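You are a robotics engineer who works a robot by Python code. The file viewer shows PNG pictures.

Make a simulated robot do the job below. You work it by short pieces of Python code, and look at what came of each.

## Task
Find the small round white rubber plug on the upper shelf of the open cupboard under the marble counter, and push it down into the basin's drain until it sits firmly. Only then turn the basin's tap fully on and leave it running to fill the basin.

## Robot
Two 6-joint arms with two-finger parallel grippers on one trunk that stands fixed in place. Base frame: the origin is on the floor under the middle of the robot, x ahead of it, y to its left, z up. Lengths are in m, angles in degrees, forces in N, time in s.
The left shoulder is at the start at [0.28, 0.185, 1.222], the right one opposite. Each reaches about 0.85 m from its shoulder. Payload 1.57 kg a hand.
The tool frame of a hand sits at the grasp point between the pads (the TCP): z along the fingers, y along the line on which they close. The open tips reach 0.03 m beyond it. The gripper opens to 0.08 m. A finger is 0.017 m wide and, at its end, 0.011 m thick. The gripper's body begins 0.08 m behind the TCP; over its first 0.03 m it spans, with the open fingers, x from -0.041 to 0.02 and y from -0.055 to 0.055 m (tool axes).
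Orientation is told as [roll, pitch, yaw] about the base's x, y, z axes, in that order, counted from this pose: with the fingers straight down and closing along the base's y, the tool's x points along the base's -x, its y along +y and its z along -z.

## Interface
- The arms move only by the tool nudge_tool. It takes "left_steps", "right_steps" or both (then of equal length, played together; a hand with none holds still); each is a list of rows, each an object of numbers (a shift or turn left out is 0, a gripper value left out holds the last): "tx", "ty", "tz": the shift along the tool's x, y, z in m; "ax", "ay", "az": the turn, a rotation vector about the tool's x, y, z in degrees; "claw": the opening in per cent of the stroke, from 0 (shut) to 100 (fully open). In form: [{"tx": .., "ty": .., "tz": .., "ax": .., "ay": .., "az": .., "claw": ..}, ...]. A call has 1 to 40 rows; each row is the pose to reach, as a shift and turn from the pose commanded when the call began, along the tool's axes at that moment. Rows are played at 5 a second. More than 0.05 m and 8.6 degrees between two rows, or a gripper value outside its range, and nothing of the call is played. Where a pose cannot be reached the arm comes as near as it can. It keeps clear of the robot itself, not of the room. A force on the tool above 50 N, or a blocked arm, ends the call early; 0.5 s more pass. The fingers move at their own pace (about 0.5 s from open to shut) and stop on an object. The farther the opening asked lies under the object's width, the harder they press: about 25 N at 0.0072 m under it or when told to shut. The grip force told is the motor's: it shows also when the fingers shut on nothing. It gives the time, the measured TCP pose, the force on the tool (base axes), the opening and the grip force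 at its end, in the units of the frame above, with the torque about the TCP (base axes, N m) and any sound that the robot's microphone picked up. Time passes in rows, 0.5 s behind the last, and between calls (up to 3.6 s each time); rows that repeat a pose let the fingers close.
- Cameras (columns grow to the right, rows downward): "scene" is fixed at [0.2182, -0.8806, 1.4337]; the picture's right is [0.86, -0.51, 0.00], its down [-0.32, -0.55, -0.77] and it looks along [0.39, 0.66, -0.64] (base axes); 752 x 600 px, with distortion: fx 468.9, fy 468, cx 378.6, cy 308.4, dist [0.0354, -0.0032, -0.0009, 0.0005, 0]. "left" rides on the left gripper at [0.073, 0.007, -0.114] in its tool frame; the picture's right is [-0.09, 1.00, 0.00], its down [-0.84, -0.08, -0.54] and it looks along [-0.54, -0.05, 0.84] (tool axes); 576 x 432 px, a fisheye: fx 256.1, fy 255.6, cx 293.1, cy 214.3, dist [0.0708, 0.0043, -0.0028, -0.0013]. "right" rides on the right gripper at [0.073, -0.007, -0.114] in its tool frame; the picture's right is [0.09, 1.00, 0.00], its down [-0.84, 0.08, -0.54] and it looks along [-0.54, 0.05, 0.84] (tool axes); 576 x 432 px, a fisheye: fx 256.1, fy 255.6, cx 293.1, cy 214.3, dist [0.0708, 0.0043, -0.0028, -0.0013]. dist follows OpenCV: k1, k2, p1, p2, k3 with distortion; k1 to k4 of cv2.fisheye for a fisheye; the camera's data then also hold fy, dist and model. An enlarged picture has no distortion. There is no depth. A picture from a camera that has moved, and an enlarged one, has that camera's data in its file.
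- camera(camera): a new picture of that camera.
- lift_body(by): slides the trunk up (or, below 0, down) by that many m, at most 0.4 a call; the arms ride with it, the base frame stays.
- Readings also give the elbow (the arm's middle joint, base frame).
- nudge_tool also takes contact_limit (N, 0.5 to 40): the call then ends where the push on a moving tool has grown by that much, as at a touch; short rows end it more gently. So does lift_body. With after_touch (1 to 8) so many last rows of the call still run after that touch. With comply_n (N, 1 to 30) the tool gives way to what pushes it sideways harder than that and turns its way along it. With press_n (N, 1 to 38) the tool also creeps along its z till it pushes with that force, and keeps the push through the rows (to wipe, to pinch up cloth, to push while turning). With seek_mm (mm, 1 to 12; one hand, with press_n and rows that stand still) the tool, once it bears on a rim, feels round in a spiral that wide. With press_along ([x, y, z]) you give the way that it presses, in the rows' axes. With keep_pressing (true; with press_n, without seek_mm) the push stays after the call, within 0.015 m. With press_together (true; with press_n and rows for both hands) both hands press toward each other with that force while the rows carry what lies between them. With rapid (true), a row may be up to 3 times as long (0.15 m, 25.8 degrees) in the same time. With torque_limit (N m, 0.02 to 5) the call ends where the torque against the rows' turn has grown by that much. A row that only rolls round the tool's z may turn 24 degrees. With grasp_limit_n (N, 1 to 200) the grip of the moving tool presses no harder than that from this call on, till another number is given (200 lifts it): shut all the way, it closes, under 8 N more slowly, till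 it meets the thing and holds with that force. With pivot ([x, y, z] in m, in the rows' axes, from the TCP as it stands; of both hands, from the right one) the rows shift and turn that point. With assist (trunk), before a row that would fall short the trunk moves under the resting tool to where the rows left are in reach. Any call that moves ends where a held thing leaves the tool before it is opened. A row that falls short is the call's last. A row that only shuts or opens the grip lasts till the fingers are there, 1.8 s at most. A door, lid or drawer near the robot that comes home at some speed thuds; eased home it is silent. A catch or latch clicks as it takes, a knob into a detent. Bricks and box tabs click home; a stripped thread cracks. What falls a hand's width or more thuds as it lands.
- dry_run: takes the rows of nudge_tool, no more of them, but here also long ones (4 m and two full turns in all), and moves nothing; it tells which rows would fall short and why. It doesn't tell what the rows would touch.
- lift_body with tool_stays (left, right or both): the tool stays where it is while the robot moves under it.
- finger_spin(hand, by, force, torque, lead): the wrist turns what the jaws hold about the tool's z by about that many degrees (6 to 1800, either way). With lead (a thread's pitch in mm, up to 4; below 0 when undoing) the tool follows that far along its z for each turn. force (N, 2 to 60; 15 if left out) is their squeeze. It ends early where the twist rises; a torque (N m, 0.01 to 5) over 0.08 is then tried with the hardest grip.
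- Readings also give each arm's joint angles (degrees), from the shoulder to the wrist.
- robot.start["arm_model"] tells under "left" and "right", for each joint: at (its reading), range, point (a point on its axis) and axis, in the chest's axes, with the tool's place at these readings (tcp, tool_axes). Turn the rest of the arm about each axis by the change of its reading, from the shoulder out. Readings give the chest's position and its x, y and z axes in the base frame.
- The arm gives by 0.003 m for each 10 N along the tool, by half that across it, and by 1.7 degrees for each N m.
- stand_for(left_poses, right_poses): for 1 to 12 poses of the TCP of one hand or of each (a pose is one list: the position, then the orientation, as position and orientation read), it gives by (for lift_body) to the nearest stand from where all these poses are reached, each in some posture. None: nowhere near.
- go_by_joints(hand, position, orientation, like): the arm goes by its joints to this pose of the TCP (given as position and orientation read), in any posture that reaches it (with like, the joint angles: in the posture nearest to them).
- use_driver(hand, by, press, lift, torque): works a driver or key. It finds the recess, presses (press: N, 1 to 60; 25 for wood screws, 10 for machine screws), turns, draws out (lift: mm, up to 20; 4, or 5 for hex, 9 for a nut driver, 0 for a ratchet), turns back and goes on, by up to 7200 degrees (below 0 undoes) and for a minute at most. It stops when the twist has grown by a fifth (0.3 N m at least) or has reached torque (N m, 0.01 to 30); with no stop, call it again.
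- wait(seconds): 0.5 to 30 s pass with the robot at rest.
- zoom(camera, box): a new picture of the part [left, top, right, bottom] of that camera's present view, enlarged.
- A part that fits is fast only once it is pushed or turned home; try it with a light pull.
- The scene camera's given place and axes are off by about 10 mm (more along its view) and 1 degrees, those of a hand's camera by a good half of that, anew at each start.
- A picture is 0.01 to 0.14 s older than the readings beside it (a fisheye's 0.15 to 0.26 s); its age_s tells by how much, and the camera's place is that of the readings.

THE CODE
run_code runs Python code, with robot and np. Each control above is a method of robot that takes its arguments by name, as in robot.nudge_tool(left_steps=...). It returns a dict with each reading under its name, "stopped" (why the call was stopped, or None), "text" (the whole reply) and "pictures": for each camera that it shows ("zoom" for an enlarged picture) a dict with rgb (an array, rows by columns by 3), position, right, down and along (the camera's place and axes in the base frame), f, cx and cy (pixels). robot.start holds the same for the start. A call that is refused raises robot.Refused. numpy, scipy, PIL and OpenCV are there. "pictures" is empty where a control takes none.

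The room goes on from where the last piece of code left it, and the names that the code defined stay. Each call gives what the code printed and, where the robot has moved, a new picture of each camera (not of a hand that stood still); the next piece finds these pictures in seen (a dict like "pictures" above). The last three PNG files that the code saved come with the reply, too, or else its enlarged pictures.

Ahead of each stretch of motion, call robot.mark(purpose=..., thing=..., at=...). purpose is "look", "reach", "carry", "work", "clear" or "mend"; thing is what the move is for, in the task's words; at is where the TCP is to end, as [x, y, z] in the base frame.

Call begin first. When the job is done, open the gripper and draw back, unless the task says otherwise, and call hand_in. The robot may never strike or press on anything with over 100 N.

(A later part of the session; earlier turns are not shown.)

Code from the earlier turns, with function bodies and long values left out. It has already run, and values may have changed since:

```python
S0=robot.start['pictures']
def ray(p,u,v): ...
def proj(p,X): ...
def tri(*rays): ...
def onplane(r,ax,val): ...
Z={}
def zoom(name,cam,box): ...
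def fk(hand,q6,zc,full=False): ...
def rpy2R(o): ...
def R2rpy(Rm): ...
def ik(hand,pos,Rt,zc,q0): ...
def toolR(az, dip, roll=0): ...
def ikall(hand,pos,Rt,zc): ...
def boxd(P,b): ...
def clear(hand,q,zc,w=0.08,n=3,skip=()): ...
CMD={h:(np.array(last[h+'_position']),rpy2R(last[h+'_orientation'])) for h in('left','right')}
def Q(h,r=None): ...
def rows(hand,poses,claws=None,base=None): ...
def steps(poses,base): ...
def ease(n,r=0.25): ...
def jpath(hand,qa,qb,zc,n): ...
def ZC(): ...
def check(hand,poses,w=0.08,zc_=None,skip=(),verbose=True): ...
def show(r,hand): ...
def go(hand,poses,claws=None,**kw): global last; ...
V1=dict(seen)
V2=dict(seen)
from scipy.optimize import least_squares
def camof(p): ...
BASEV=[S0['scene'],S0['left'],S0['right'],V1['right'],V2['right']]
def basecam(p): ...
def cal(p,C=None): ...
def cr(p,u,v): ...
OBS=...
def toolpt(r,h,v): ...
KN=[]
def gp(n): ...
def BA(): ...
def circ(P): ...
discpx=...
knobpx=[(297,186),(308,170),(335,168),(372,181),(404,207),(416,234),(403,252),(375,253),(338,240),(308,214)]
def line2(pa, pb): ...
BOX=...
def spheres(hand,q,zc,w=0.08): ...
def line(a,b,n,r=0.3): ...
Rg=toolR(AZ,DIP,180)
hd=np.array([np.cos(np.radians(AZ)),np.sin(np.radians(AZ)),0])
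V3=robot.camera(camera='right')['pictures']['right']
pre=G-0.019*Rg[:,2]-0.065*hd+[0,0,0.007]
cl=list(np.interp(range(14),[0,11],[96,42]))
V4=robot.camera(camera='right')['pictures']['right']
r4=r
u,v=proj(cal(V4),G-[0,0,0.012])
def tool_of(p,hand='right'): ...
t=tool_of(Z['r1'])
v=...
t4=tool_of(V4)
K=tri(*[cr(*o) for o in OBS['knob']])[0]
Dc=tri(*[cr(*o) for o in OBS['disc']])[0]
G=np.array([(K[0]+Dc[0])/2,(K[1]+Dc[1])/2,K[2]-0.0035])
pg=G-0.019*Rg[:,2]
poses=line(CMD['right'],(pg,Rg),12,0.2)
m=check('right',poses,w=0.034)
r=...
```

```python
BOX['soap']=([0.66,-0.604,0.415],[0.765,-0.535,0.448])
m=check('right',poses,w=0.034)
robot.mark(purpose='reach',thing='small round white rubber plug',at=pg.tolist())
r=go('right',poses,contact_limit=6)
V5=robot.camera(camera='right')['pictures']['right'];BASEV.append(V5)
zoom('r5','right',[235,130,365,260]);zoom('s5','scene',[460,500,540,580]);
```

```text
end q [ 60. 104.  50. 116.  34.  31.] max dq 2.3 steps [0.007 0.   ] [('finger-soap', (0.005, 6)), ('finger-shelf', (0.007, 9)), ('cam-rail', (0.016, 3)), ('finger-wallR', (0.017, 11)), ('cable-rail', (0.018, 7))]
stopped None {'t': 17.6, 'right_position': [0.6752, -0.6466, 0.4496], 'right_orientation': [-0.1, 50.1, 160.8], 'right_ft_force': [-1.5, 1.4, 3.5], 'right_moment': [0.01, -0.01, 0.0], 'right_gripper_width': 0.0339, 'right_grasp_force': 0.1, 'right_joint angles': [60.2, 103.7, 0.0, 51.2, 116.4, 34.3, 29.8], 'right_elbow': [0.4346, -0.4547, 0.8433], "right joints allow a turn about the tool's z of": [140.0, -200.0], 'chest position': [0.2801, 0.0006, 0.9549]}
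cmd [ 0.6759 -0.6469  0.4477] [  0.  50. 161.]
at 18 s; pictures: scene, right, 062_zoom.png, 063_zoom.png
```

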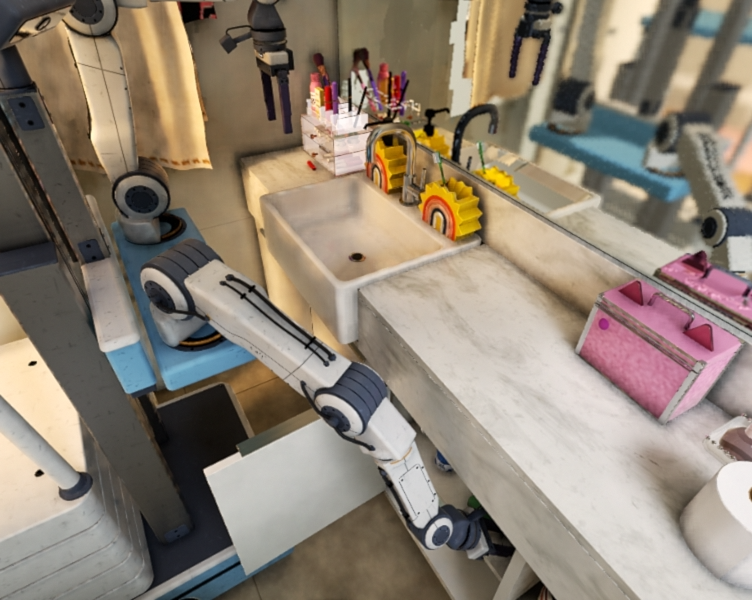

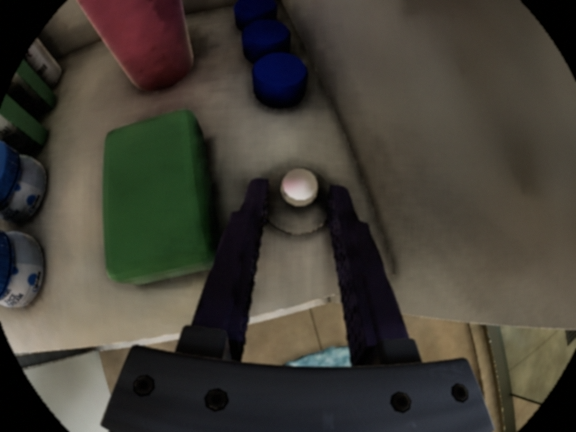

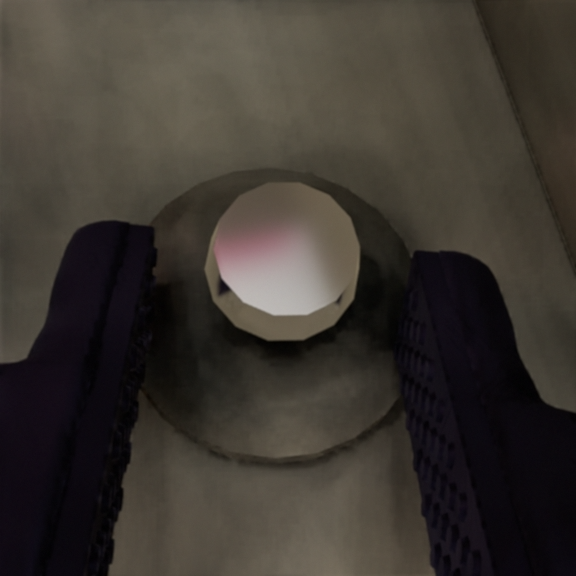

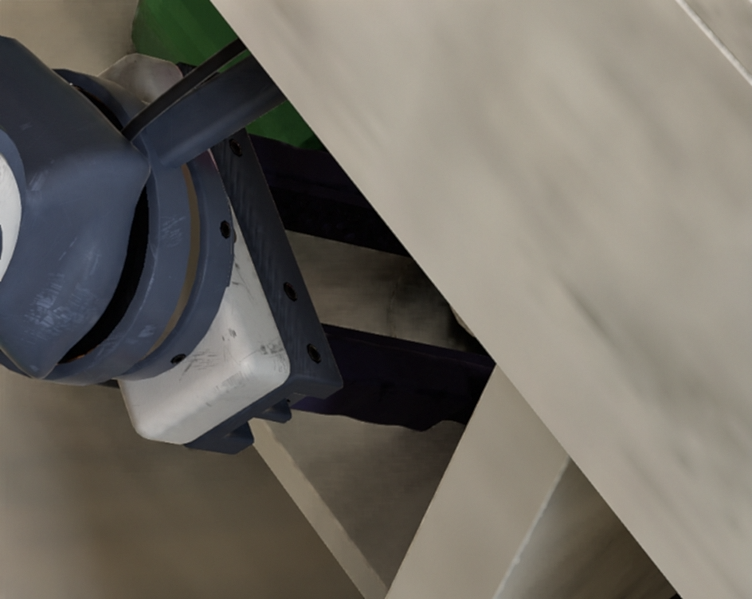

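```python
print('knob',tri(cr('r4',295,221),cr('r5',288,249)),tri(cr('r3',350,249),cr('r5',288,249)))
k5=[(215,245),(222,214),(243,191),(290,181),(330,197),(353,222),(360,256),(347,291),(322,311),(285,316),(245,303),(222,279)]
k4=[(219,215),(224,190),(245,168),(290,158),(332,166),(360,190),(371,225),(361,257),(334,279),(292,285),(254,274),(228,249)]
d5=[(153,226),(190,190),(235,172),(290,168),(340,183),(385,215),(411,251),(142,390),(178,430),(230,453),(290,457),(345,444),(385,416)]
d4=[(115,335),(125,280),(165,228),(215,204),(375,230),(420,275),(439,335),(425,400),(380,449),(325,473),(275,477),(220,467),(170,439),(130,392)]
for z in (0.436,0.439,0.442,0.445,0.448): print('k',z,circ([onplane(cr('r5',*q),2,z) for q in k5]),circ([onplane(cr('r4',*q),2,z) for q in k4]),circ([onplane(cr('r2c',*q),2,z) for q in knobpx]))
for z in (0.414,0.417,0.42,0.423): print('d',z,circ([onplane(cr('r5',*q),2,z) for q in d5]),circ([onplane(cr('r4',*q),2,z) for q in d4]),circ([onplane(cr('r2c',*q),2,z) for q in discpx]))
print('soap',[onplane(cr(V4,*q),2,0.44) for q in [(138,68),(214,49)]],[onplane(cr(V5,*q),2,0.44) for q in [(105,134),(190,110)]])
print('blue',tri(cr(V4,287,28),cr(V5,280,73)))
t5=tool_of(V5);print(t5[0],'tip low corner',t5[0]+t5[1]@[-0.0085,0,0.03])
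```

```text
knob (array([ 0.7067, -0.6593,  0.4183]), [0.0004, 0.0004]) (array([ 0.6998, -0.657 ,  0.4345]), [0.0008, 0.0008])
k 0.436 (array([ 0.6998, -0.656 ]), np.float64(0.02), 0.0001) (array([ 0.693, -0.653]), np.float64(0.02), 0.0001) (array([ 0.6939, -0.6528]), np.float64(0.0191), 0.0002)
k 0.439 (array([ 0.6986, -0.6554]), np.float64(0.0196), 0.0001) (array([ 0.6906, -0.652 ]), np.float64(0.0196), 0.0001) (array([ 0.6897, -0.6504]), np.float64(0.0189), 0.0002)
k 0.442 (array([ 0.6974, -0.6547]), np.float64(0.0191), 0.0001) (array([ 0.6882, -0.651 ]), np.float64(0.0192), 0.0001) (array([ 0.6855, -0.648 ]), np.float64(0.0186), 0.0002)
k 0.445 (array([ 0.6962, -0.6541]), np.float64(0.0187), 0.0001) (array([ 0.6859, -0.65  ]), np.float64(0.0187), 0.0001) (array([ 0.6814, -0.6455]), np.float64(0.0183), 0.0002)
k 0.448 (array([ 0.695 , -0.6535]), np.float64(0.0182), 0.0001) (array([ 0.6835, -0.649 ]), np.float64(0.0183), 0.0001) (array([ 0.6772, -0.6431]), np.float64(0.0181), 0.0002)
d 0.414 (array([ 0.6993, -0.656 ]), np.float64(0.048), 0.0003) (array([ 0.6921, -0.6526]), np.float64(0.0476), 0.0001) (array([ 0.6936, -0.6528]), np.float64(0.0463), 0.0004)
d 0.417 (array([ 0.6982, -0.6554]), np.float64(0.0471), 0.0003) (array([ 0.6901, -0.6517]), np.float64(0.0467), 0.0001) (array([ 0.6898, -0.6506]), np.float64(0.0457), 0.0004)
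d 0.42 (array([ 0.6972, -0.6549]), np.float64(0.0462), 0.0003) (array([ 0.688 , -0.6509]), np.float64(0.0458), 0.0001) (array([ 0.686 , -0.6484]), np.float64(0.0452), 0.0004)
d 0.423 (array([ 0.6962, -0.6544]), np.float64(0.0453), 0.0003) (array([ 0.686, -0.65 ]), np.float64(0.0449), 0.0001) (array([ 0.6823, -0.6462]), np.float64(0.0446), 0.0004)
soap [array([ 0.7693, -0.5363,  0.44  ]), array([ 0.7684, -0.6001,  0.44  ])] [array([ 0.7686, -0.5366,  0.44  ]), array([ 0.7676, -0.5995,  0.44  ])]
blue (array([ 0.7936, -0.6669,  0.4327]), [0.0, 0.0])
[ 0.6747 -0.6465  0.4489] tip low corner [ 0.6913 -0.6523  0.4232]
at 18 s; pictures: none, as the robot has not moved
```

```python
G=np.array([0.6975,-0.6548,0.4392]);pg2=G-0.019*Rg[:,2]
c=CMD['right'][0];up=np.array([0,0,pg2[2]-c[2]])
poses=[(c+up*0.7,Rg),(c+up*1.15,Rg),(c+up*1.15+(pg2-c-up)*0.4,Rg),(c+up*1.1+(pg2-c-up)*0.8,Rg),(pg2,Rg),(pg2,Rg),(pg2,Rg),(pg2,Rg),(pg2,Rg)]
robot.mark(purpose='reach',thing='small round white rubber plug',at=pg2.tolist())
r=go('right',poses,[None]*6+[0,0,0])
V6=robot.camera(camera='right')['pictures']['right'];BASEV.append(V6)
zoom('r6','right',[235,130,365,260]);
```

```text
stopped None {'t': 19.9, 'right_position': [0.6839, -0.6487, 0.4511], 'right_orientation': [-0.1, 50.0, 160.9], 'right_ft_force': [-0.1, 1.1, 0.9], 'right_mean force': [0.07, -0.01, 0.24], 'right_moment': [0.02, 0.01, 0.01], 'right_gripper_width': 0.0195, 'right_grasp_force': 24.4, 'right_joint angles': [59.4, 104.0, 0.0, 49.2, 115.1, 33.2, 32.3], 'right_elbow': [0.4369, -0.4489, 0.8401], "right joints allow a turn about the tool's z of": [140.0, -200.0], 'chest position': [0.2802, 0.0005, 0.9548]}
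cmd [ 0.6837 -0.6501  0.4514] [  0.  50. 161.]
at 20 s; pictures: scene, right, 067_zoom.png
```

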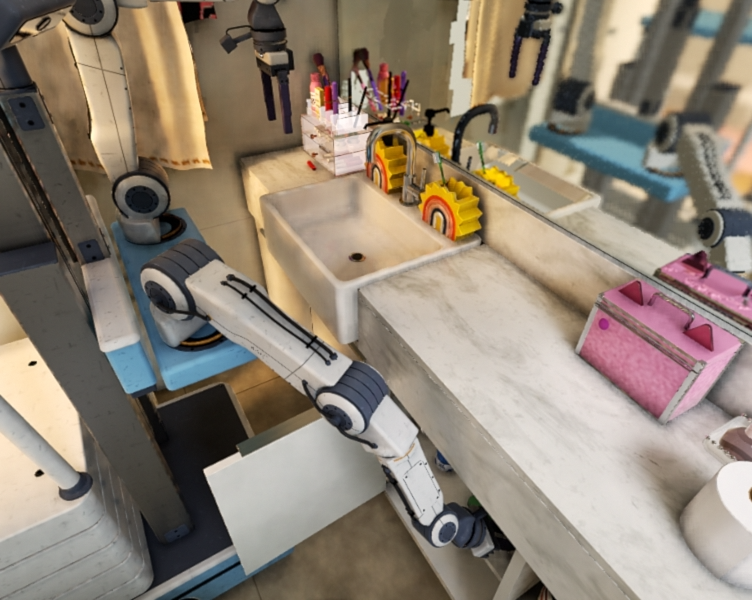

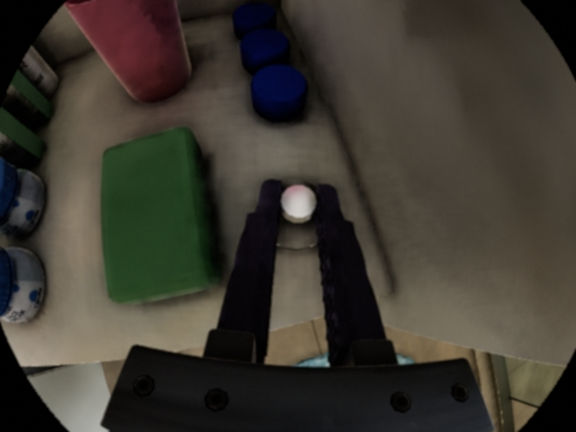

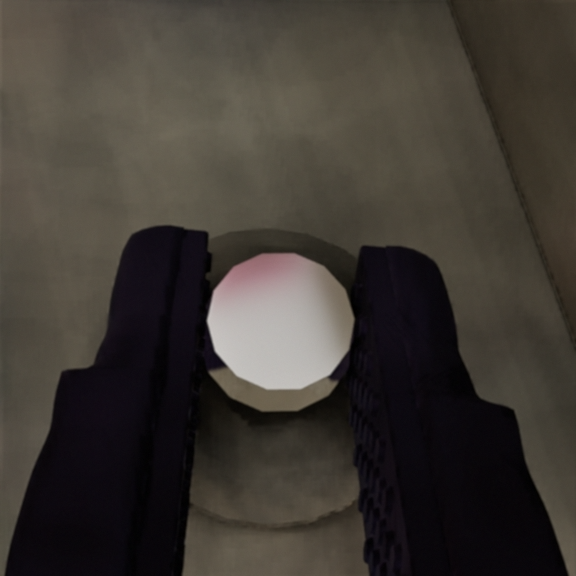

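```python
from scipy.interpolate import PchipInterpolator
print('spout tip',tri(cr('tap2',163,268),cr('ltap',239,200)))
BOX['spout']=([0.755,0.02,0.96],[0.89,0.06,1.06]);BOX['holder']=([0.83,-0.18,0.84],[0.92,-0.02,0.96]);BOX['lefthand']=([0.48,0.07,1.045],[0.63,0.2,1.36])
def spline(W,n,wt,ramp=0.12,ori=lambda a:toolR(a[0],a[1],a[2])):
    W=np.array(W,float);d=np.linalg.norm(np.diff(W[:,:3],axis=0),axis=1)*np.array(wt);s=np.r_[0,np.cumsum(d)];s/=s[-1]
    f=PchipInterpolator(s,W);return [(f(x)[:3],ori(f(x)[3:])) for x in ease(n,ramp)]
c=CMD['right'][0];AZB=62
Rb=toolR(AZB,40,180);Dr=np.array([0.7137,0.032,0.724])
hov=Dr-0.014*np.array([np.cos(np.radians(AZB)),np.sin(np.radians(AZB)),0]);hov[2]=0.805
W=[[*c,-19,40,180],[*(c-0.004*hd+[0,0,0.006]),-19,40,180],[0.585,-0.615,c[2]+0.008,-18,40,180],[0.508,-0.565,0.52,-9,40,180],[0.49,-0.495,0.70,8,40,180],[0.515,-0.415,0.875,25,40,180],[0.60,-0.275,0.935,45,40,180],[0.675,-0.11,0.92,58,40,180],[0.704,0.005,0.85,61.5,40,180],[*hov,AZB,40,180]]
poses=spline(W,40,[2.0,1.6,1.1,1,1,1,1,1.05,1.3],0.1)
m=check('right',poses,w=0.02,skip=('finger-shelf',));print(robot.dry_run(right_steps=rows('right',poses))['text'])
for i,(p,Rm) in enumerate(poses):
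    pc=p+0.019*Rm[:,2]-[0,0,0.02]
    dd=sorted((round(float(boxd(pc,b))-0.024,3),k) for k,b in BOX.items() if k!='shelf')[0]
    if i%2==0 or i<6: print(i,p.round(3),dd)
```

```text
spout tip (array([0.7585, 0.0367, 0.9735]), [0.0021, 0.0021])
end q [ -9.  34. 125. 108.  40.  27.] max dq 7.2 steps [0.038 4.291] [('cam-rail', (0.008, 1)), ('cable-rail', (0.008, 2)), ('finger-soap', (0.013, 3)), ('finger-wallR', (0.021, 0)), ('cam-counter', (0.022, 4))]
every row is in reach
0 [ 0.683 -0.65   0.454] (0.022, 'wallR')
1 [ 0.679 -0.648  0.458] (0.023, 'wallR')
2 [ 0.67  -0.646  0.458] (0.022, 'soap')
3 [ 0.654 -0.64   0.458] (0.017, 'soap')
4 [ 0.632 -0.633  0.459] (0.013, 'soap')
5 [ 0.609 -0.625  0.459] (0.021, 'soap')
6 [ 0.586 -0.616  0.459] (0.038, 'soap')
8 [ 0.535 -0.589  0.484] (0.087, 'soap')
10 [ 0.505 -0.559  0.531] (0.125, 'soap')
12 [ 0.496 -0.534  0.591] (0.087, 'counter')
14 [ 0.491 -0.51   0.661] (0.053, 'counter')
16 [ 0.491 -0.484  0.728] (0.051, 'counter')
18 [ 0.498 -0.458  0.799] (0.044, 'counter')
20 [ 0.51  -0.428  0.859] (0.033, 'counter')
22 [ 0.529 -0.387  0.896] (0.028, 'counter')
24 [ 0.567 -0.33   0.925] (0.04, 'counter')
26 [ 0.603 -0.269  0.935] (0.051, 'counter')
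28 [ 0.635 -0.206  0.932] (0.033, 'basinR')
30 [ 0.664 -0.141  0.925] (0.04, 'basinR')
32 [ 0.684 -0.08   0.911] (0.085, 'basinR')
34 [ 0.699 -0.018  0.876] (0.09, 'basinB')
36 [0.706 0.012 0.835] (0.056, 'basinFloor')
38 [0.707 0.019 0.808] (0.029, 'basinFloor')
at 20 s; pictures: scene
```

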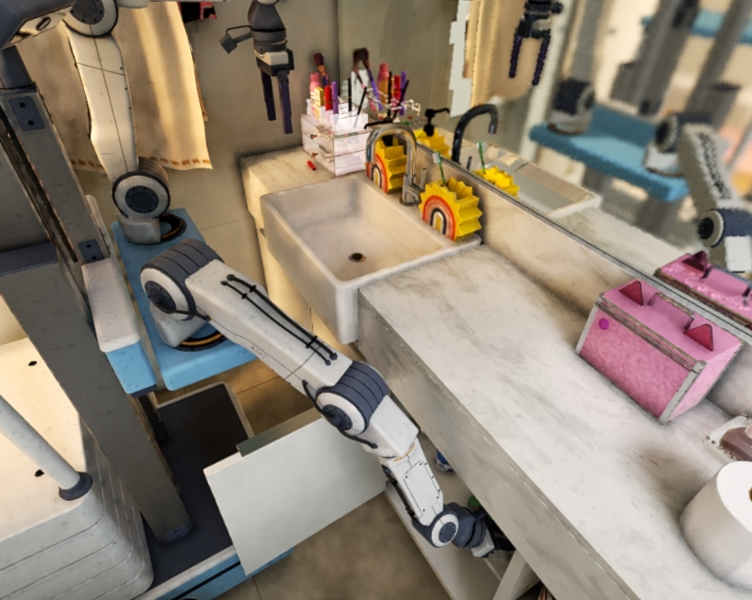

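```python
W[1][2]=c[2]+0.005;W[2][2]=c[2]+0.006
poses=spline(W,40,[2.0,1.6,1.1,1,1,1,1,1.05,1.3],0.1)
m=check('right',poses,w=0.02,skip=('finger-shelf',))
robot.mark(purpose='carry',thing='small round white rubber plug',at=hov.tolist())
r=go('right',poses);print(r['text'][-300:])
V7=robot.camera(camera='right')['pictures']['right'];BASEV.append(V7)
L7=robot.camera(camera='left')['pictures']['left'];L7['isleft']=True;BASEV.append(L7)
zoom('r7','right',[235,140,365,270]);zoom('l7','left',[195,125,285,215]);zoom('s7','scene',[322,208,392,278]);
```

```text
end q [ -9.  34. 125. 108.  40.  27.] max dq 7.3 steps [0.038 4.289] [('cam-rail', (0.009, 1)), ('cable-rail', (0.01, 1)), ('finger-soap', (0.013, 3)), ('finger-wallR', (0.021, 0)), ('fore-counter', (0.023, 0))]
stopped None {'t': 28.3, 'right_position': [0.7085, 0.0195, 0.8085], 'right_orientation': [-0.4, 50.0, -118.5], 'right_ft_force': [0.4, 0.0, -0.2], 'right_moment': [-0.04, -0.01, 0.03], 'right_gripper_width': 0.0195, 'right_grasp_force': 24.3, 'right_joint angles': [-8.5, 33.5, 0.0, 124.7, 106.6, 40.1, 28.0], 'right_elbow': [0.489, -0.1531, 1.2108], "right joints allow a turn about the tool's z of": [140.0, -200.0], 'chest position': [0.2802, 0.0006, 0.9547]}
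cmd [0.7071 0.0196 0.805 ] [   0.   50. -118.]
5, 33.5, 0.0, 124.7, 106.6, 40.1, 28.0]
right_elbow: [0.489, -0.1531, 1.2108]
right joints allow a turn about the tool's z of: [140.0, -200.0]
trunk travel left (down, up): [-0.547, 0.443]
chest position: [0.2802, 0.0006, 0.9547]
chest axes: [[1.0, 0.0, -0.0001], [0.0, 1.0, 0.0], [0.0001, 0.0, 1.0]]
at 28 s; pictures: scene, right, 074_zoom.png, 075_zoom.png, 076_zoom.png
```

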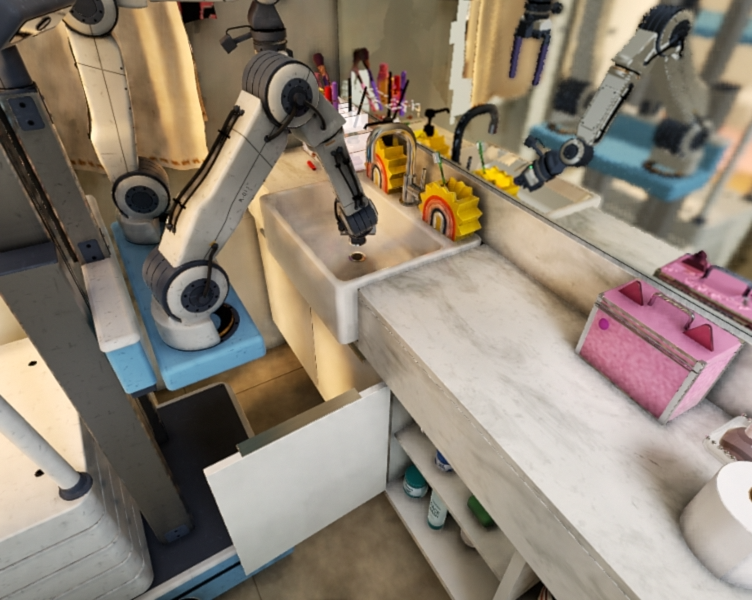

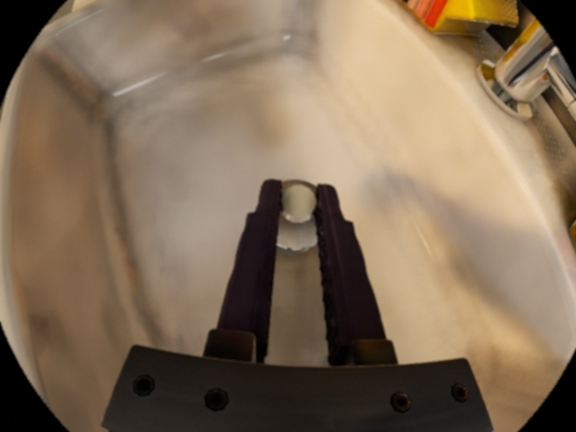

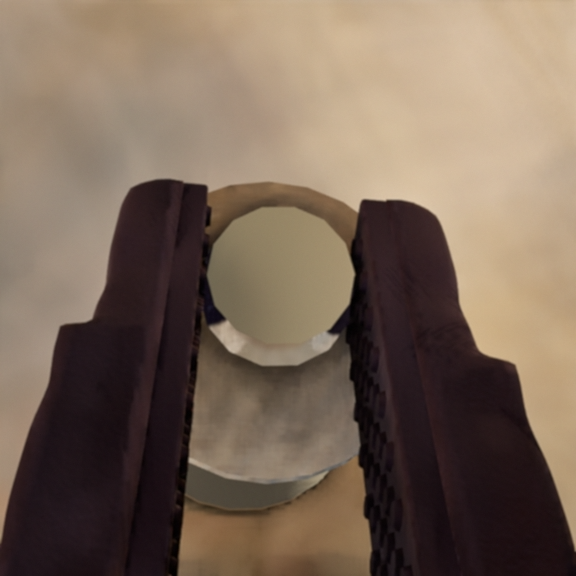

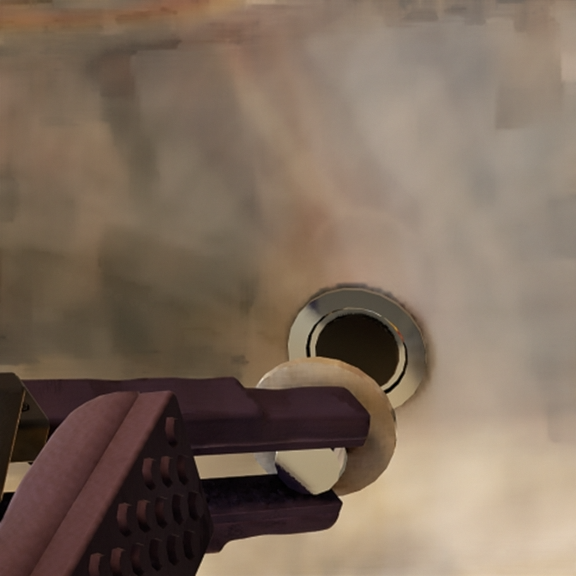

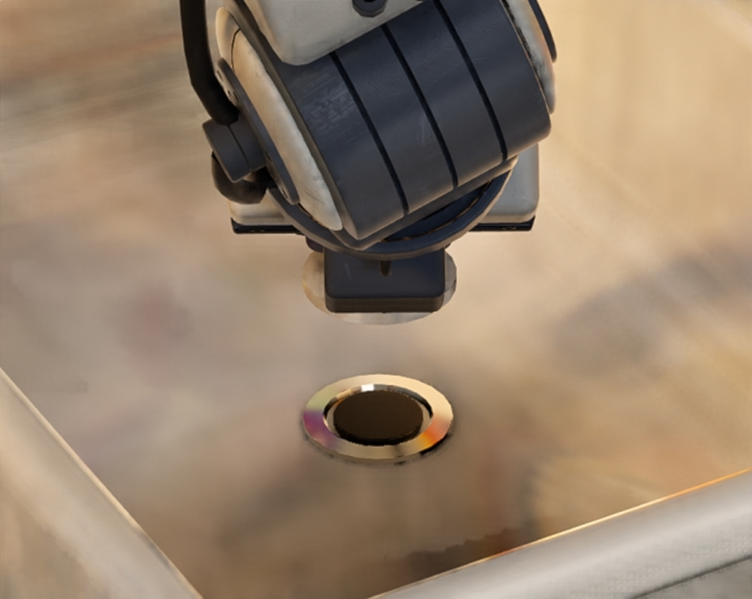

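```python
pl7=[(256,385),(280,364),(320,357),(360,369),(388,396),(397,428),(388,464),(362,487),(340,495),(260,465)]
dl7=[(289,345),(298,315),(322,293),(355,287),(392,298),(418,325),(427,360),(415,392),(396,408)]
dr7=[(186,496),(215,506),(250,510),(290,502),(320,483)]
pr7=[(208,192),(240,183),(275,182),(312,188),(357,212),(190,459),(215,473),(255,481),(300,479),(335,469),(358,456)]
def fitfixed(P,dia,c0):
    P=np.array(P)[:,:2];s=least_squares(lambda c:np.linalg.norm(P-c,axis=1)-dia/2,c0);return s.x,round(float(np.std(s.fun)),4)
for z in (0.72,0.725,0.73,0.735): print('drain',z,circ([onplane(cr('l7',*q),2,z) for q in dl7]),onplane(cr('s7',377.5,416),2,z)[:2],fitfixed([onplane(cr('r7',*q),2,z) for q in dr7],0.0465,Dr[:2]))
for z in (0.77,0.775,0.78,0.785): print('plug',z,circ([onplane(cr('l7',*q),2,z) for q in pl7]),onplane(cr('s7',379.5,270),2,z)[:2],circ([onplane(cr('r7',*q),2,z) for q in pr7]))
t7=tool_of(V7);print(t7[0],R2rpy(t7[1]))
for v in [(0.0085,-0.0098,0.03),(-0.0085,-0.0098,0.03),(0.0085,0.0098,0.03),(0.0085,0.0208,0.03),(0.0085,-0.0208,0.03),(-0.0085,-0.0208,0.03)]: print(v,proj(cal(Z['l7']),t7[0]+t7[1]@v))
zoom('rtap','right',[456,0,576,140]);zoom('l7b','left',[222,162,272,212]);
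```

```text
drain 0.72 (array([0.7146, 0.0324]), np.float64(0.0468), 0.0002) [0.717  0.0373] (array([0.7163, 0.0351]), 0.0001)
drain 0.725 (array([0.7124, 0.0336]), np.float64(0.0463), 0.0002) [0.7135 0.0309] (array([0.7158, 0.0347]), 0.0001)
drain 0.73 (array([0.7102, 0.0347]), np.float64(0.0458), 0.0002) [0.71   0.0244] (array([0.7153, 0.0343]), 0.0001)
drain 0.735 (array([0.708 , 0.0359]), np.float64(0.0453), 0.0002) [0.7065 0.018 ] (array([0.7148, 0.0338]), 0.0001)
plug 0.77 (array([0.7169, 0.0276]), np.float64(0.0481), 0.0004) [0.7201 0.0404] (array([0.7169, 0.033 ]), np.float64(0.0479), 0.0001)
plug 0.775 (array([0.7145, 0.0289]), np.float64(0.0475), 0.0004) [0.7163 0.0334] (array([0.7159, 0.0318]), np.float64(0.0464), 0.0001)
plug 0.78 (array([0.712 , 0.0303]), np.float64(0.0469), 0.0004) [0.7125 0.0265] (array([0.715 , 0.0305]), np.float64(0.0449), 0.0001)
plug 0.785 (array([0.7096, 0.0316]), np.float64(0.0464), 0.0004) [0.7087 0.0195] (array([0.714 , 0.0293]), np.float64(0.0434), 0.0001)
[0.7087 0.0187 0.8066] [  -0.373    50.1031 -118.4044]
(0.0085, -0.0098, 0.03) [374.3993 448.4261]
(-0.0085, -0.0098, 0.03) [345.9076 415.4821]
(0.0085, 0.0098, 0.03) [354.495  501.0873]
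(0.0085, 0.0208, 0.03) [343.6928 529.6669]
(0.0085, -0.0208, 0.03) [385.956  417.8503]
(-0.0085, -0.0208, 0.03) [356.8955 385.0918]
at 28 s; pictures: 078_zoom.png, 079_zoom.png
```

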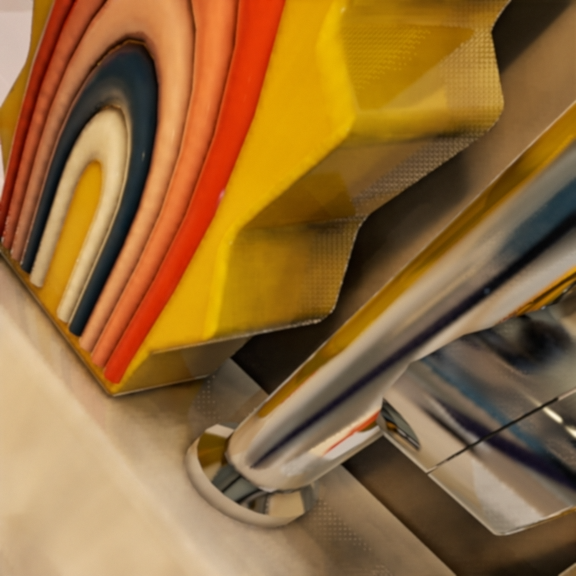

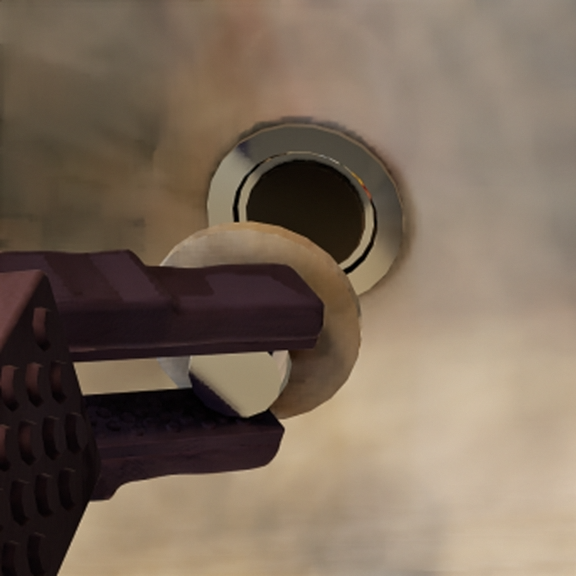

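```python
CMD['right']=(t7[0]+[0,0.0004,0.001],Rb)
c=CMD['right'][0];tg=c+[0,0.0035,-0.037]
poses=line(CMD['right'],(tg,Rb),7)
check('right',poses+[(tg-[0,0,0.018],Rb)],w=0.02,skip=('finger-basinFloor',))
robot.mark(purpose='carry',thing='small round white rubber plug',at=tg.tolist())
r=go('right',poses,contact_limit=6)
V8=robot.camera(camera='right')['pictures']['right'];BASEV.append(V8)
zoom('r8','right',[235,140,365,270]);zoom('l8','left',[222,157,272,207]);zoom('s8','scene',[322,222,392,292]);
```

```text
end q [ -9.  43. 124. 116.  43.  16.] max dq 3.4 steps [0.018 0.   ] [('wrist-basinF', (0.017, 7)), ('wrist-basinR', (0.026, 7)), ('ring-basinR', (0.035, 7)), ('ring-basinF', (0.036, 7)), ('body-basinF', (0.04, 1))]
stopped None {'t': 30.7, 'right_position': [0.708, 0.0237, 0.7691], 'right_orientation': [-0.5, 50.0, -118.5], 'right_ft_force': [0.0, 1.0, 0.1], 'right_moment': [0.04, 0.02, -0.02], 'right_gripper_width': 0.0195, 'right_grasp_force': 24.7, 'right_joint angles': [-9.1, 39.7, 0.0, 124.4, 113.7, 42.0, 19.4], 'right_elbow': [0.5134, -0.1492, 1.1853], "right joints allow a turn about the tool's z of": [150.0, -190.0], 'chest position': [0.2802, 0.0006, 0.9548]}
cmd [0.7087 0.0226 0.7706] [   0.   50. -118.]
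at 31 s; pictures: scene, right, 082_zoom.png, 083_zoom.png, 084_zoom.png
```

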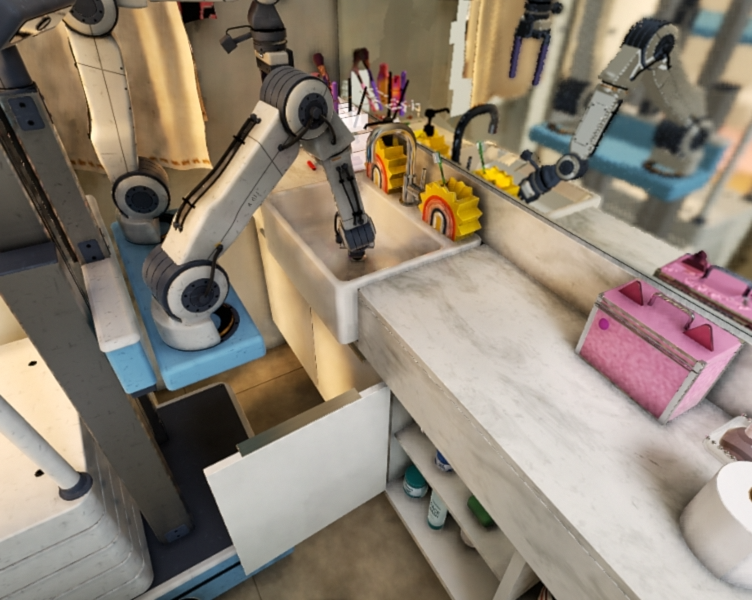

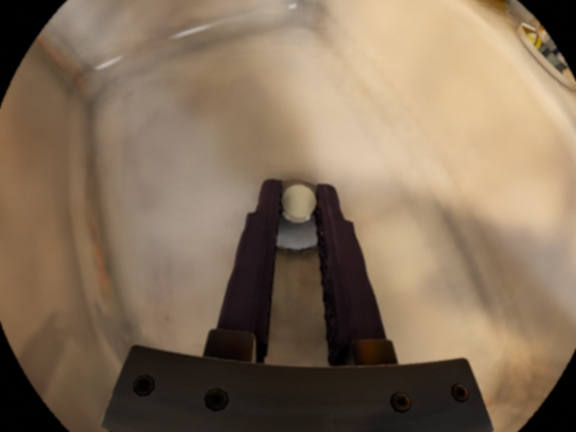

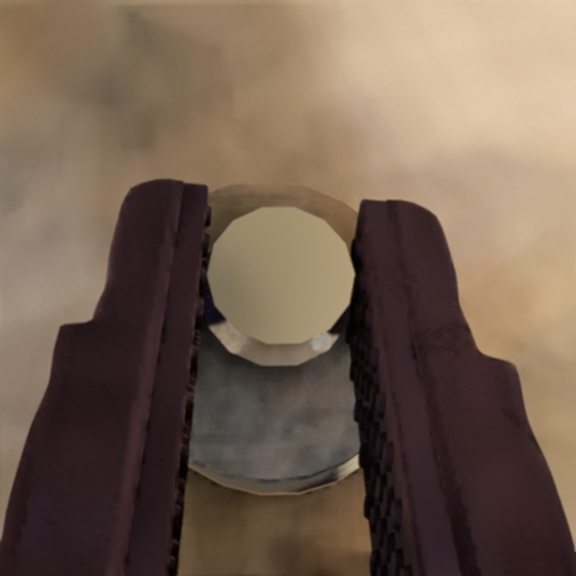

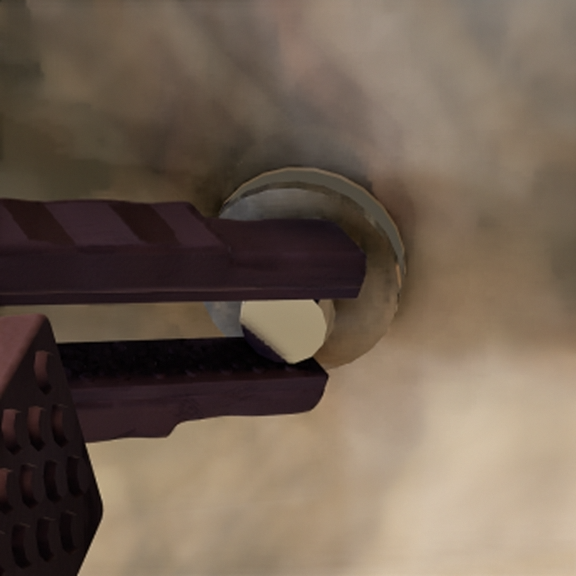

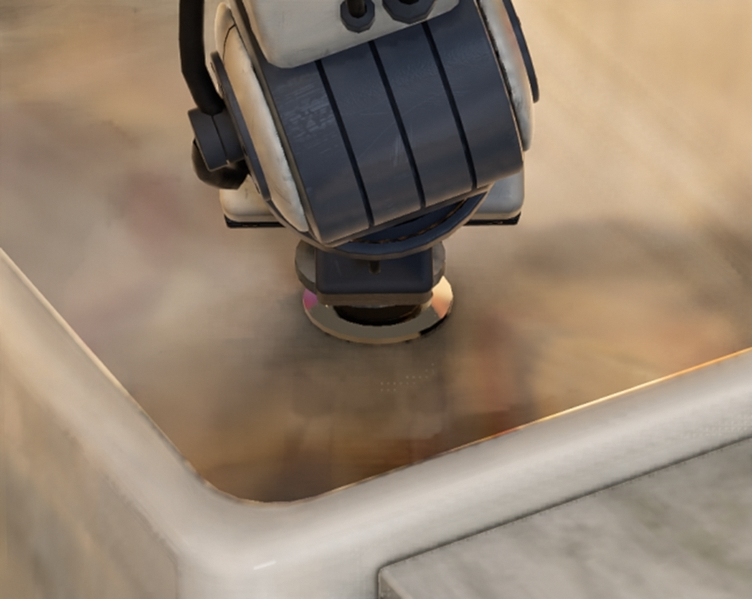

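```python
pl8=[(222,217),(250,195),(295,186),(335,195),(372,221),(393,255),(398,290),(387,330),(360,358),(330,368),(205,302),(222,336)]
dl8=[(219,213),(240,187),(270,171),(305,167),(345,178),(378,202),(399,235),(405,268)]
dr8=[(190,466),(230,488),(280,495),(320,488),(360,467)]
for z in (0.7237,): print('drain',z,fitfixed([onplane(cr('l8',*q),2,z) for q in dl8],0.0465,Dr[:2]),onplane(cr('s8',377.5,299),2,z)[:2],fitfixed([onplane(cr('r8',*q),2,z) for q in dr8],0.0465,Dr[:2]))
for z in (0.737,0.739,0.741): print('plug',z,circ([onplane(cr('l8',*q),2,z) for q in pl8]),onplane(cr('s8',370,261),2,z)[:2],circ([onplane(cr('r8',*q),2,z) for q in pr7]))
t8=tool_of(V8);print(t8[0],t8[0]-t7[0])
```

```text
drain 0.7237 (array([0.7133, 0.0329]), 0.0002) [0.7137 0.0313] (array([0.7164, 0.0351]), 0.0001)
plug 0.737 (array([0.7125, 0.0331]), np.float64(0.0464), 0.0004) [0.7124 0.0332] (array([0.7147, 0.0356]), np.float64(0.0463), 0.0001)
plug 0.739 (array([0.7116, 0.0335]), np.float64(0.0462), 0.0004) [0.7109 0.0305] (array([0.7143, 0.0351]), np.float64(0.0457), 0.0001)
plug 0.741 (array([0.7107, 0.034 ]), np.float64(0.046), 0.0004) [0.7095 0.0279] (array([0.7139, 0.0346]), np.float64(0.0451), 0.0001)
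[0.7075 0.0226 0.7685] [-0.0012  0.0039 -0.0381]
at 31 s; pictures: none, as the robot has not moved
```

```python
c=CMD['right'][0]
poses=[(c+[0.0018*min(1,k/2),-0.0004*min(1,k/2),-dz],Rb) for k,dz in zip(range(1,12),[0.002,0.0045,0.007,0.009,0.011,0.013,0.015,0.017,0.019,0.021])]
robot.mark(purpose='carry',thing='small round white rubber plug',at=(t8[0]+[0.002,0,-0.012]).tolist())
r=go('right',poses,contact_limit=5);print(r['text'][:300])
V9=robot.camera(camera='right')['pictures']['right'];BASEV.append(V9);print(tool_of(V9)[0])
zoom('r9','right',[235,140,365,270]);zoom('l9','left',[222,157,272,207]);zoom('s9','scene',[322,222,392,292]);
```

```text
stopped stopped in row 8 (right hand): the force on the tool changed by as much as was asked; the commanded pose now lies on the row's line, as far along as the tool got {'t': 32.9, 'right_position': [0.7083, 0.0221, 0.758], 'right_orientation': [-0.5, 50.0, -118.5], 'right_ft_force': [-0.2, 0.1, 1.1], 'right_moment': [0.04, -0.03, 0.03], 'right_gripper_width': 0.0195, 'right_grasp_force': 25.3, 'right_joint angles': [-8.9, 41.9, 0.0, 123.7, 115.0, 42.7, 17.5], 'right_elbow': [0.5247, -0.1484, 1.1763], "right joints allow a turn about the tool's z of": [150.0, -190.0], 'chest position': [0.2802, 0.0006, 0.9547]}
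cmd [0.7083 0.0221 0.758 ] [  -0.5   50.  -118.5]
t: 32.9
left_position: [0.5837, 0.1342, 1.0815]
left_orientation: [0.1, -0.1, 0.2]
left_ft_force: [0.6, 0.1, -0.5]
left_moment: [0.0, -0.01, 0.0]
left_gripper_width: 0.0801
left_grasp_force: 0.0
left_joint angles: [-9.5, -3.5, 0.0, 96.3, 0.0, 87.3, 9.6]
left_elbow: [0.2926, 0.1834, 1.2881]
right_pos
[0.7099 0.0213 0.7568]
at 33 s; pictures: scene, right, 088_zoom.png, 089_zoom.png, 090_zoom.png
```

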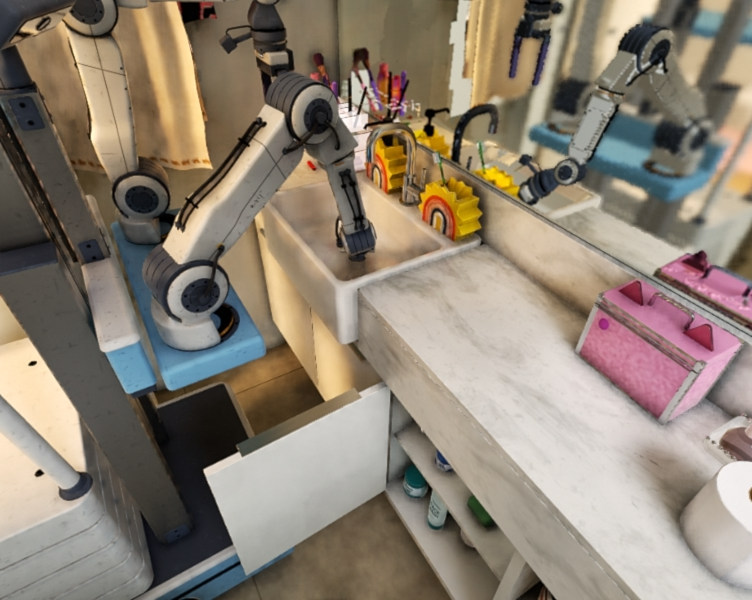

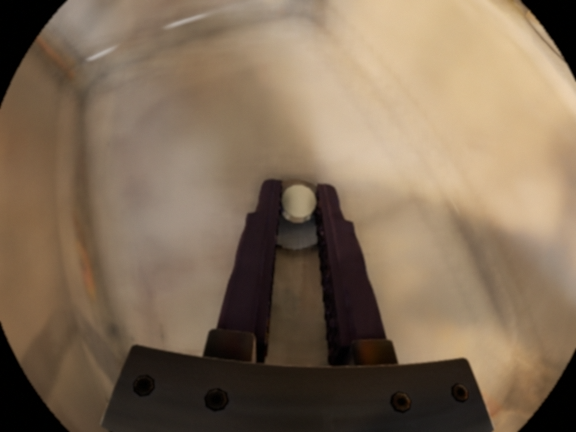

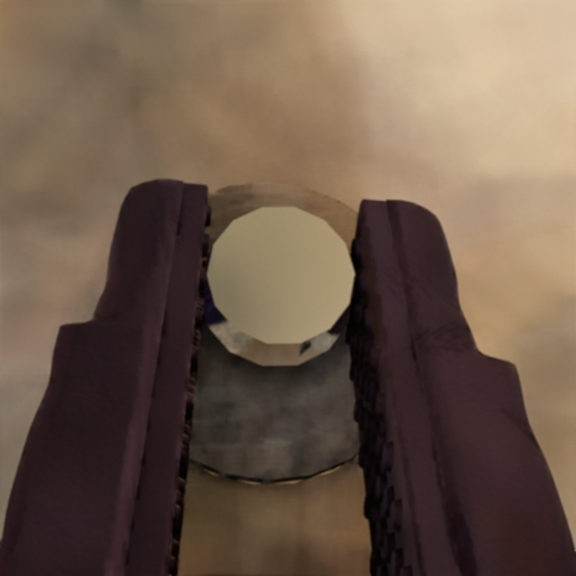

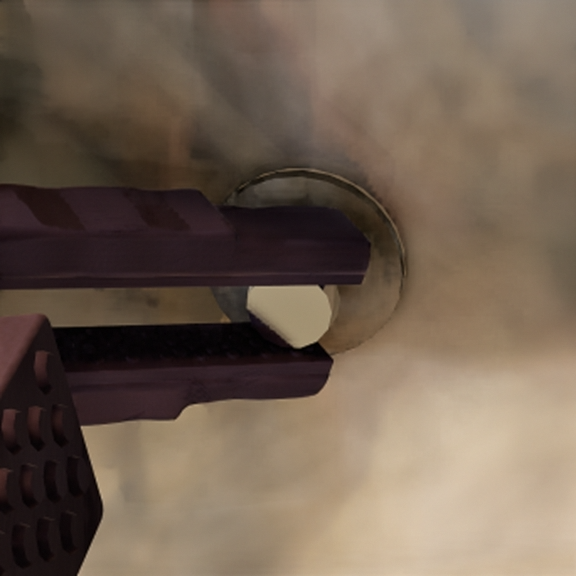

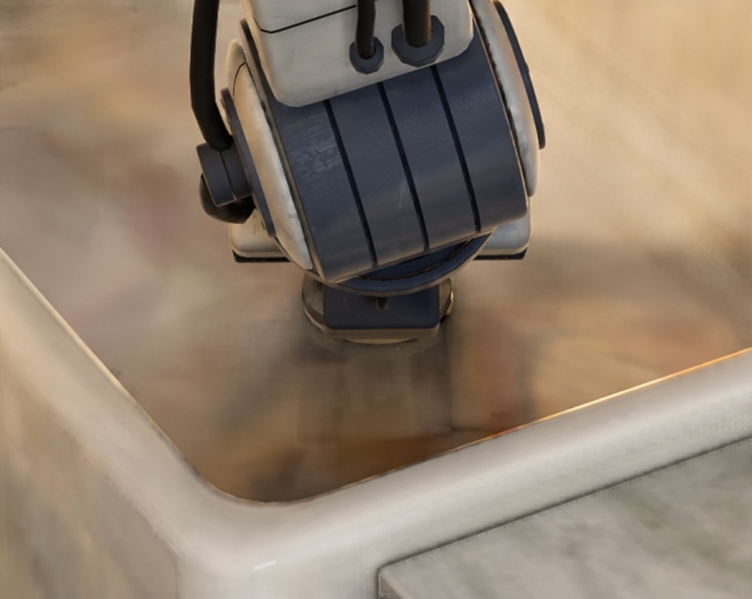

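```python
t9=tool_of(V9);CMD['right']=(t9[0],Rb)
down=(Rb.T@np.array([0,0,-1.])).tolist()
robot.mark(purpose='work',thing='small round white rubber plug',at=(t9[0]-[0,0,0.003]).tolist())
r=robot.nudge_tool(right_steps=[{'tz':0.0}]*10,press_n=25,press_along=down,keep_pressing=True);last=r;print(r['text'])
V10=robot.camera(camera='right')['pictures']['right'];BASEV.append(V10);print(tool_of(V10)[0])
zoom('r10','right',[235,140,365,270]);zoom('l10','left',[222,157,272,207]);zoom('s10','scene',[322,222,392,292]);
```

```text
t: 35.0
left_position: [0.5829, 0.1339, 1.0827]
left_orientation: [0.1, -0.1, 0.2]
left_ft_force: [-0.2, -0.9, -0.8]
left_mean force: [-0.02, -0.06, 0.05]
left_moment: [0.0, 0.01, -0.03]
left_gripper_width: 0.0801
left_grasp_force: 0.2
left_joint angles: [-9.6, -3.5, 0.0, 96.4, 0.0, 87.2, 9.6]
left_elbow: [0.2945, 0.1813, 1.2842]
right_position: [0.7106, 0.0232, 0.757]
right_orientation: [-0.2, 51.4, -118.2]
right_ft_force: [-2.8, -2.4, 23.1]
right_mean force: [-2.64, -2.58, 20.9]
right_still pressing with: 25
right_moment: [0.31, -0.08, -0.01]
right_gripper_width: 0.0195
right_grasp_force: 25.0
right_joint angles: [-8.6, 42.6, 0.0, 123.8, 116.0, 44.2, 15.9]
right_elbow: [0.5273, -0.1491, 1.1718]
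right joints allow a turn about the tool's z of: [150.0, -180.0]
trunk travel left (down, up): [-0.55, 0.44]
chest position: [0.2798, -0.0005, 0.9549]
chest axes: [[1.0, 0.0, 0.0007], [0.0, 1.0, 0.0001], [-0.0007, -0.0001, 1.0]]
[0.7093 0.0209 0.7567]
at 35 s; pictures: scene, 094_zoom.png, 095_zoom.png, 096_zoom.png
```

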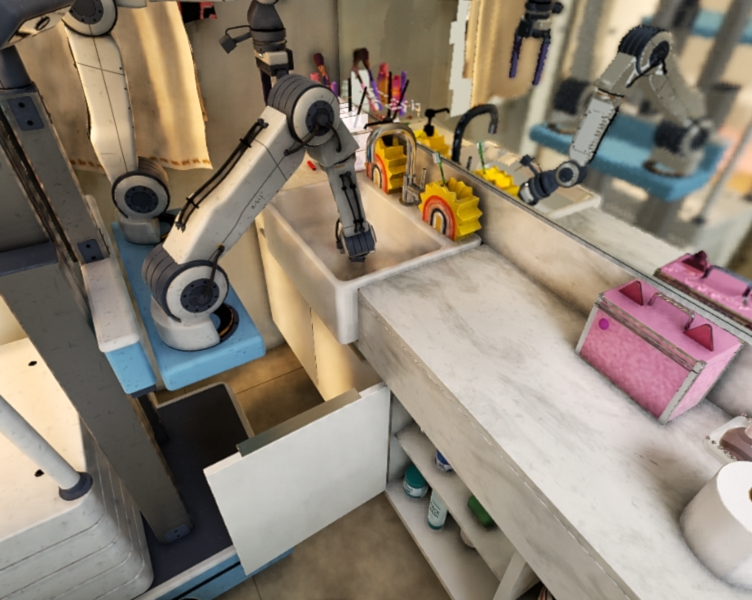

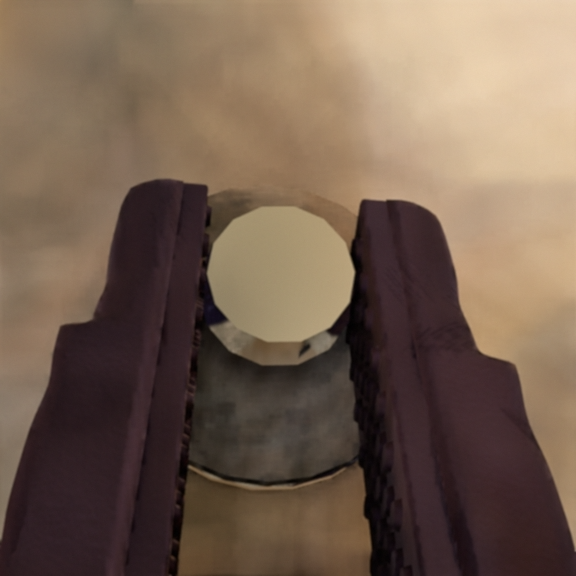

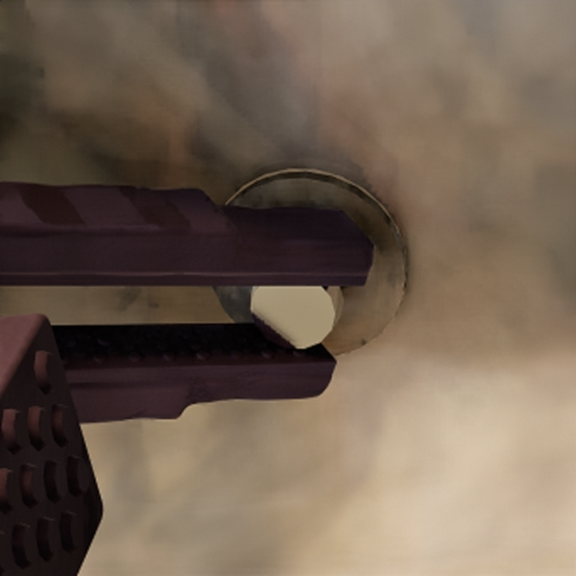

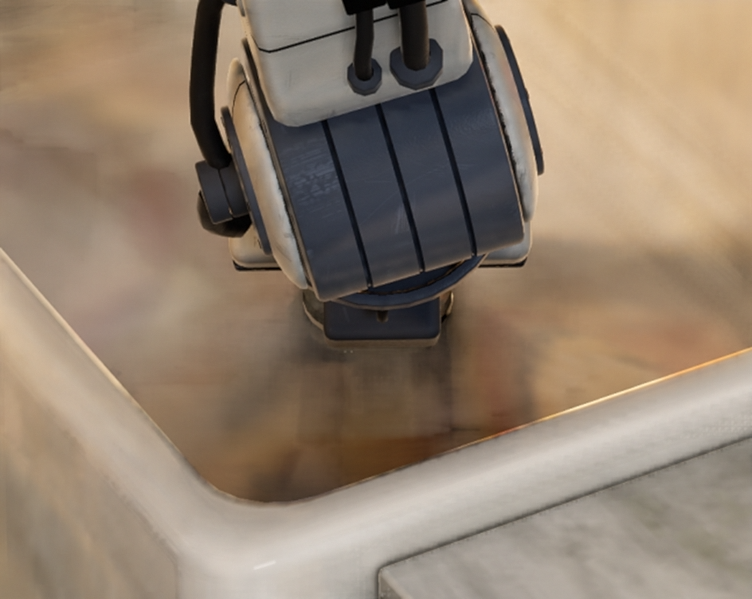

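```python
def rel(hand,dws,Rm,claws=None,**kw):
    global last
    st=[]
    for i,dw in enumerate(dws):
        t=Rm.T@np.array(dw,float);d=dict(tx=float(t[0]),ty=float(t[1]),tz=float(t[2]))
        if claws and claws[i] is not None:d['claw']=claws[i]
        st.append(d)
    last=robot.nudge_tool(**{hand+'_steps':st},**kw);return last
robot.mark(purpose='work',thing='small round white rubber plug',at=[0.7095,0.021,0.758])
r=rel('right',[[0,0,0.002],[0,0,0.004]]+[[0,0,0.004]]*3,Rb);print(r['stopped'],r['right_position'],r['right_orientation'],r['right_ft_force'],r.get('right_mean force'),[l for l in r['text'].split('\n') if 'sound' in l or 'press' in l])
```

```text
None [0.7107, 0.0234, 0.7572] [-0.2, 51.0, -118.4] [-0.7, 0.4, 12.1] [-0.27, -0.04, 13.65] []
at 36 s; pictures: scene
```

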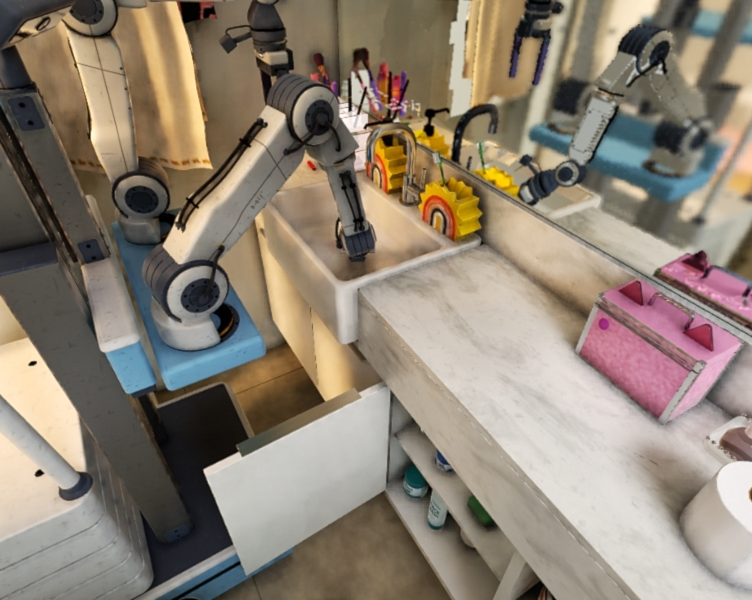

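```python
r=rel('right',[[0,0,0.0025],[0,0,0.0045]]+[[0,0,0.0054]]*5,Rb);print(r['stopped'],r['right_position'],r['right_orientation'],r['right_ft_force'],r.get('right_mean force'),r['right_moment'],[l for l in r['text'].split('\n') if 'sound' in l or 'press' in l])
V11=robot.camera(camera='right')['pictures']['right'];BASEV.append(V11);print(tool_of(V11)[0])
zoom('r11','right',[235,140,365,270]);zoom('l11','left',[222,157,272,207]);zoom('s11','scene',[322,222,392,292]);
```

```text
None [0.7086, 0.0224, 0.7582] [-0.5, 50.1, -118.6] [-0.2, -0.1, 0.8] [0.4, 0.53, 0.69] [0.03, -0.03, 0.0] []
[0.7092 0.0203 0.7573]
at 38 s; pictures: scene, 102_zoom.png, 103_zoom.png, 104_zoom.png
```

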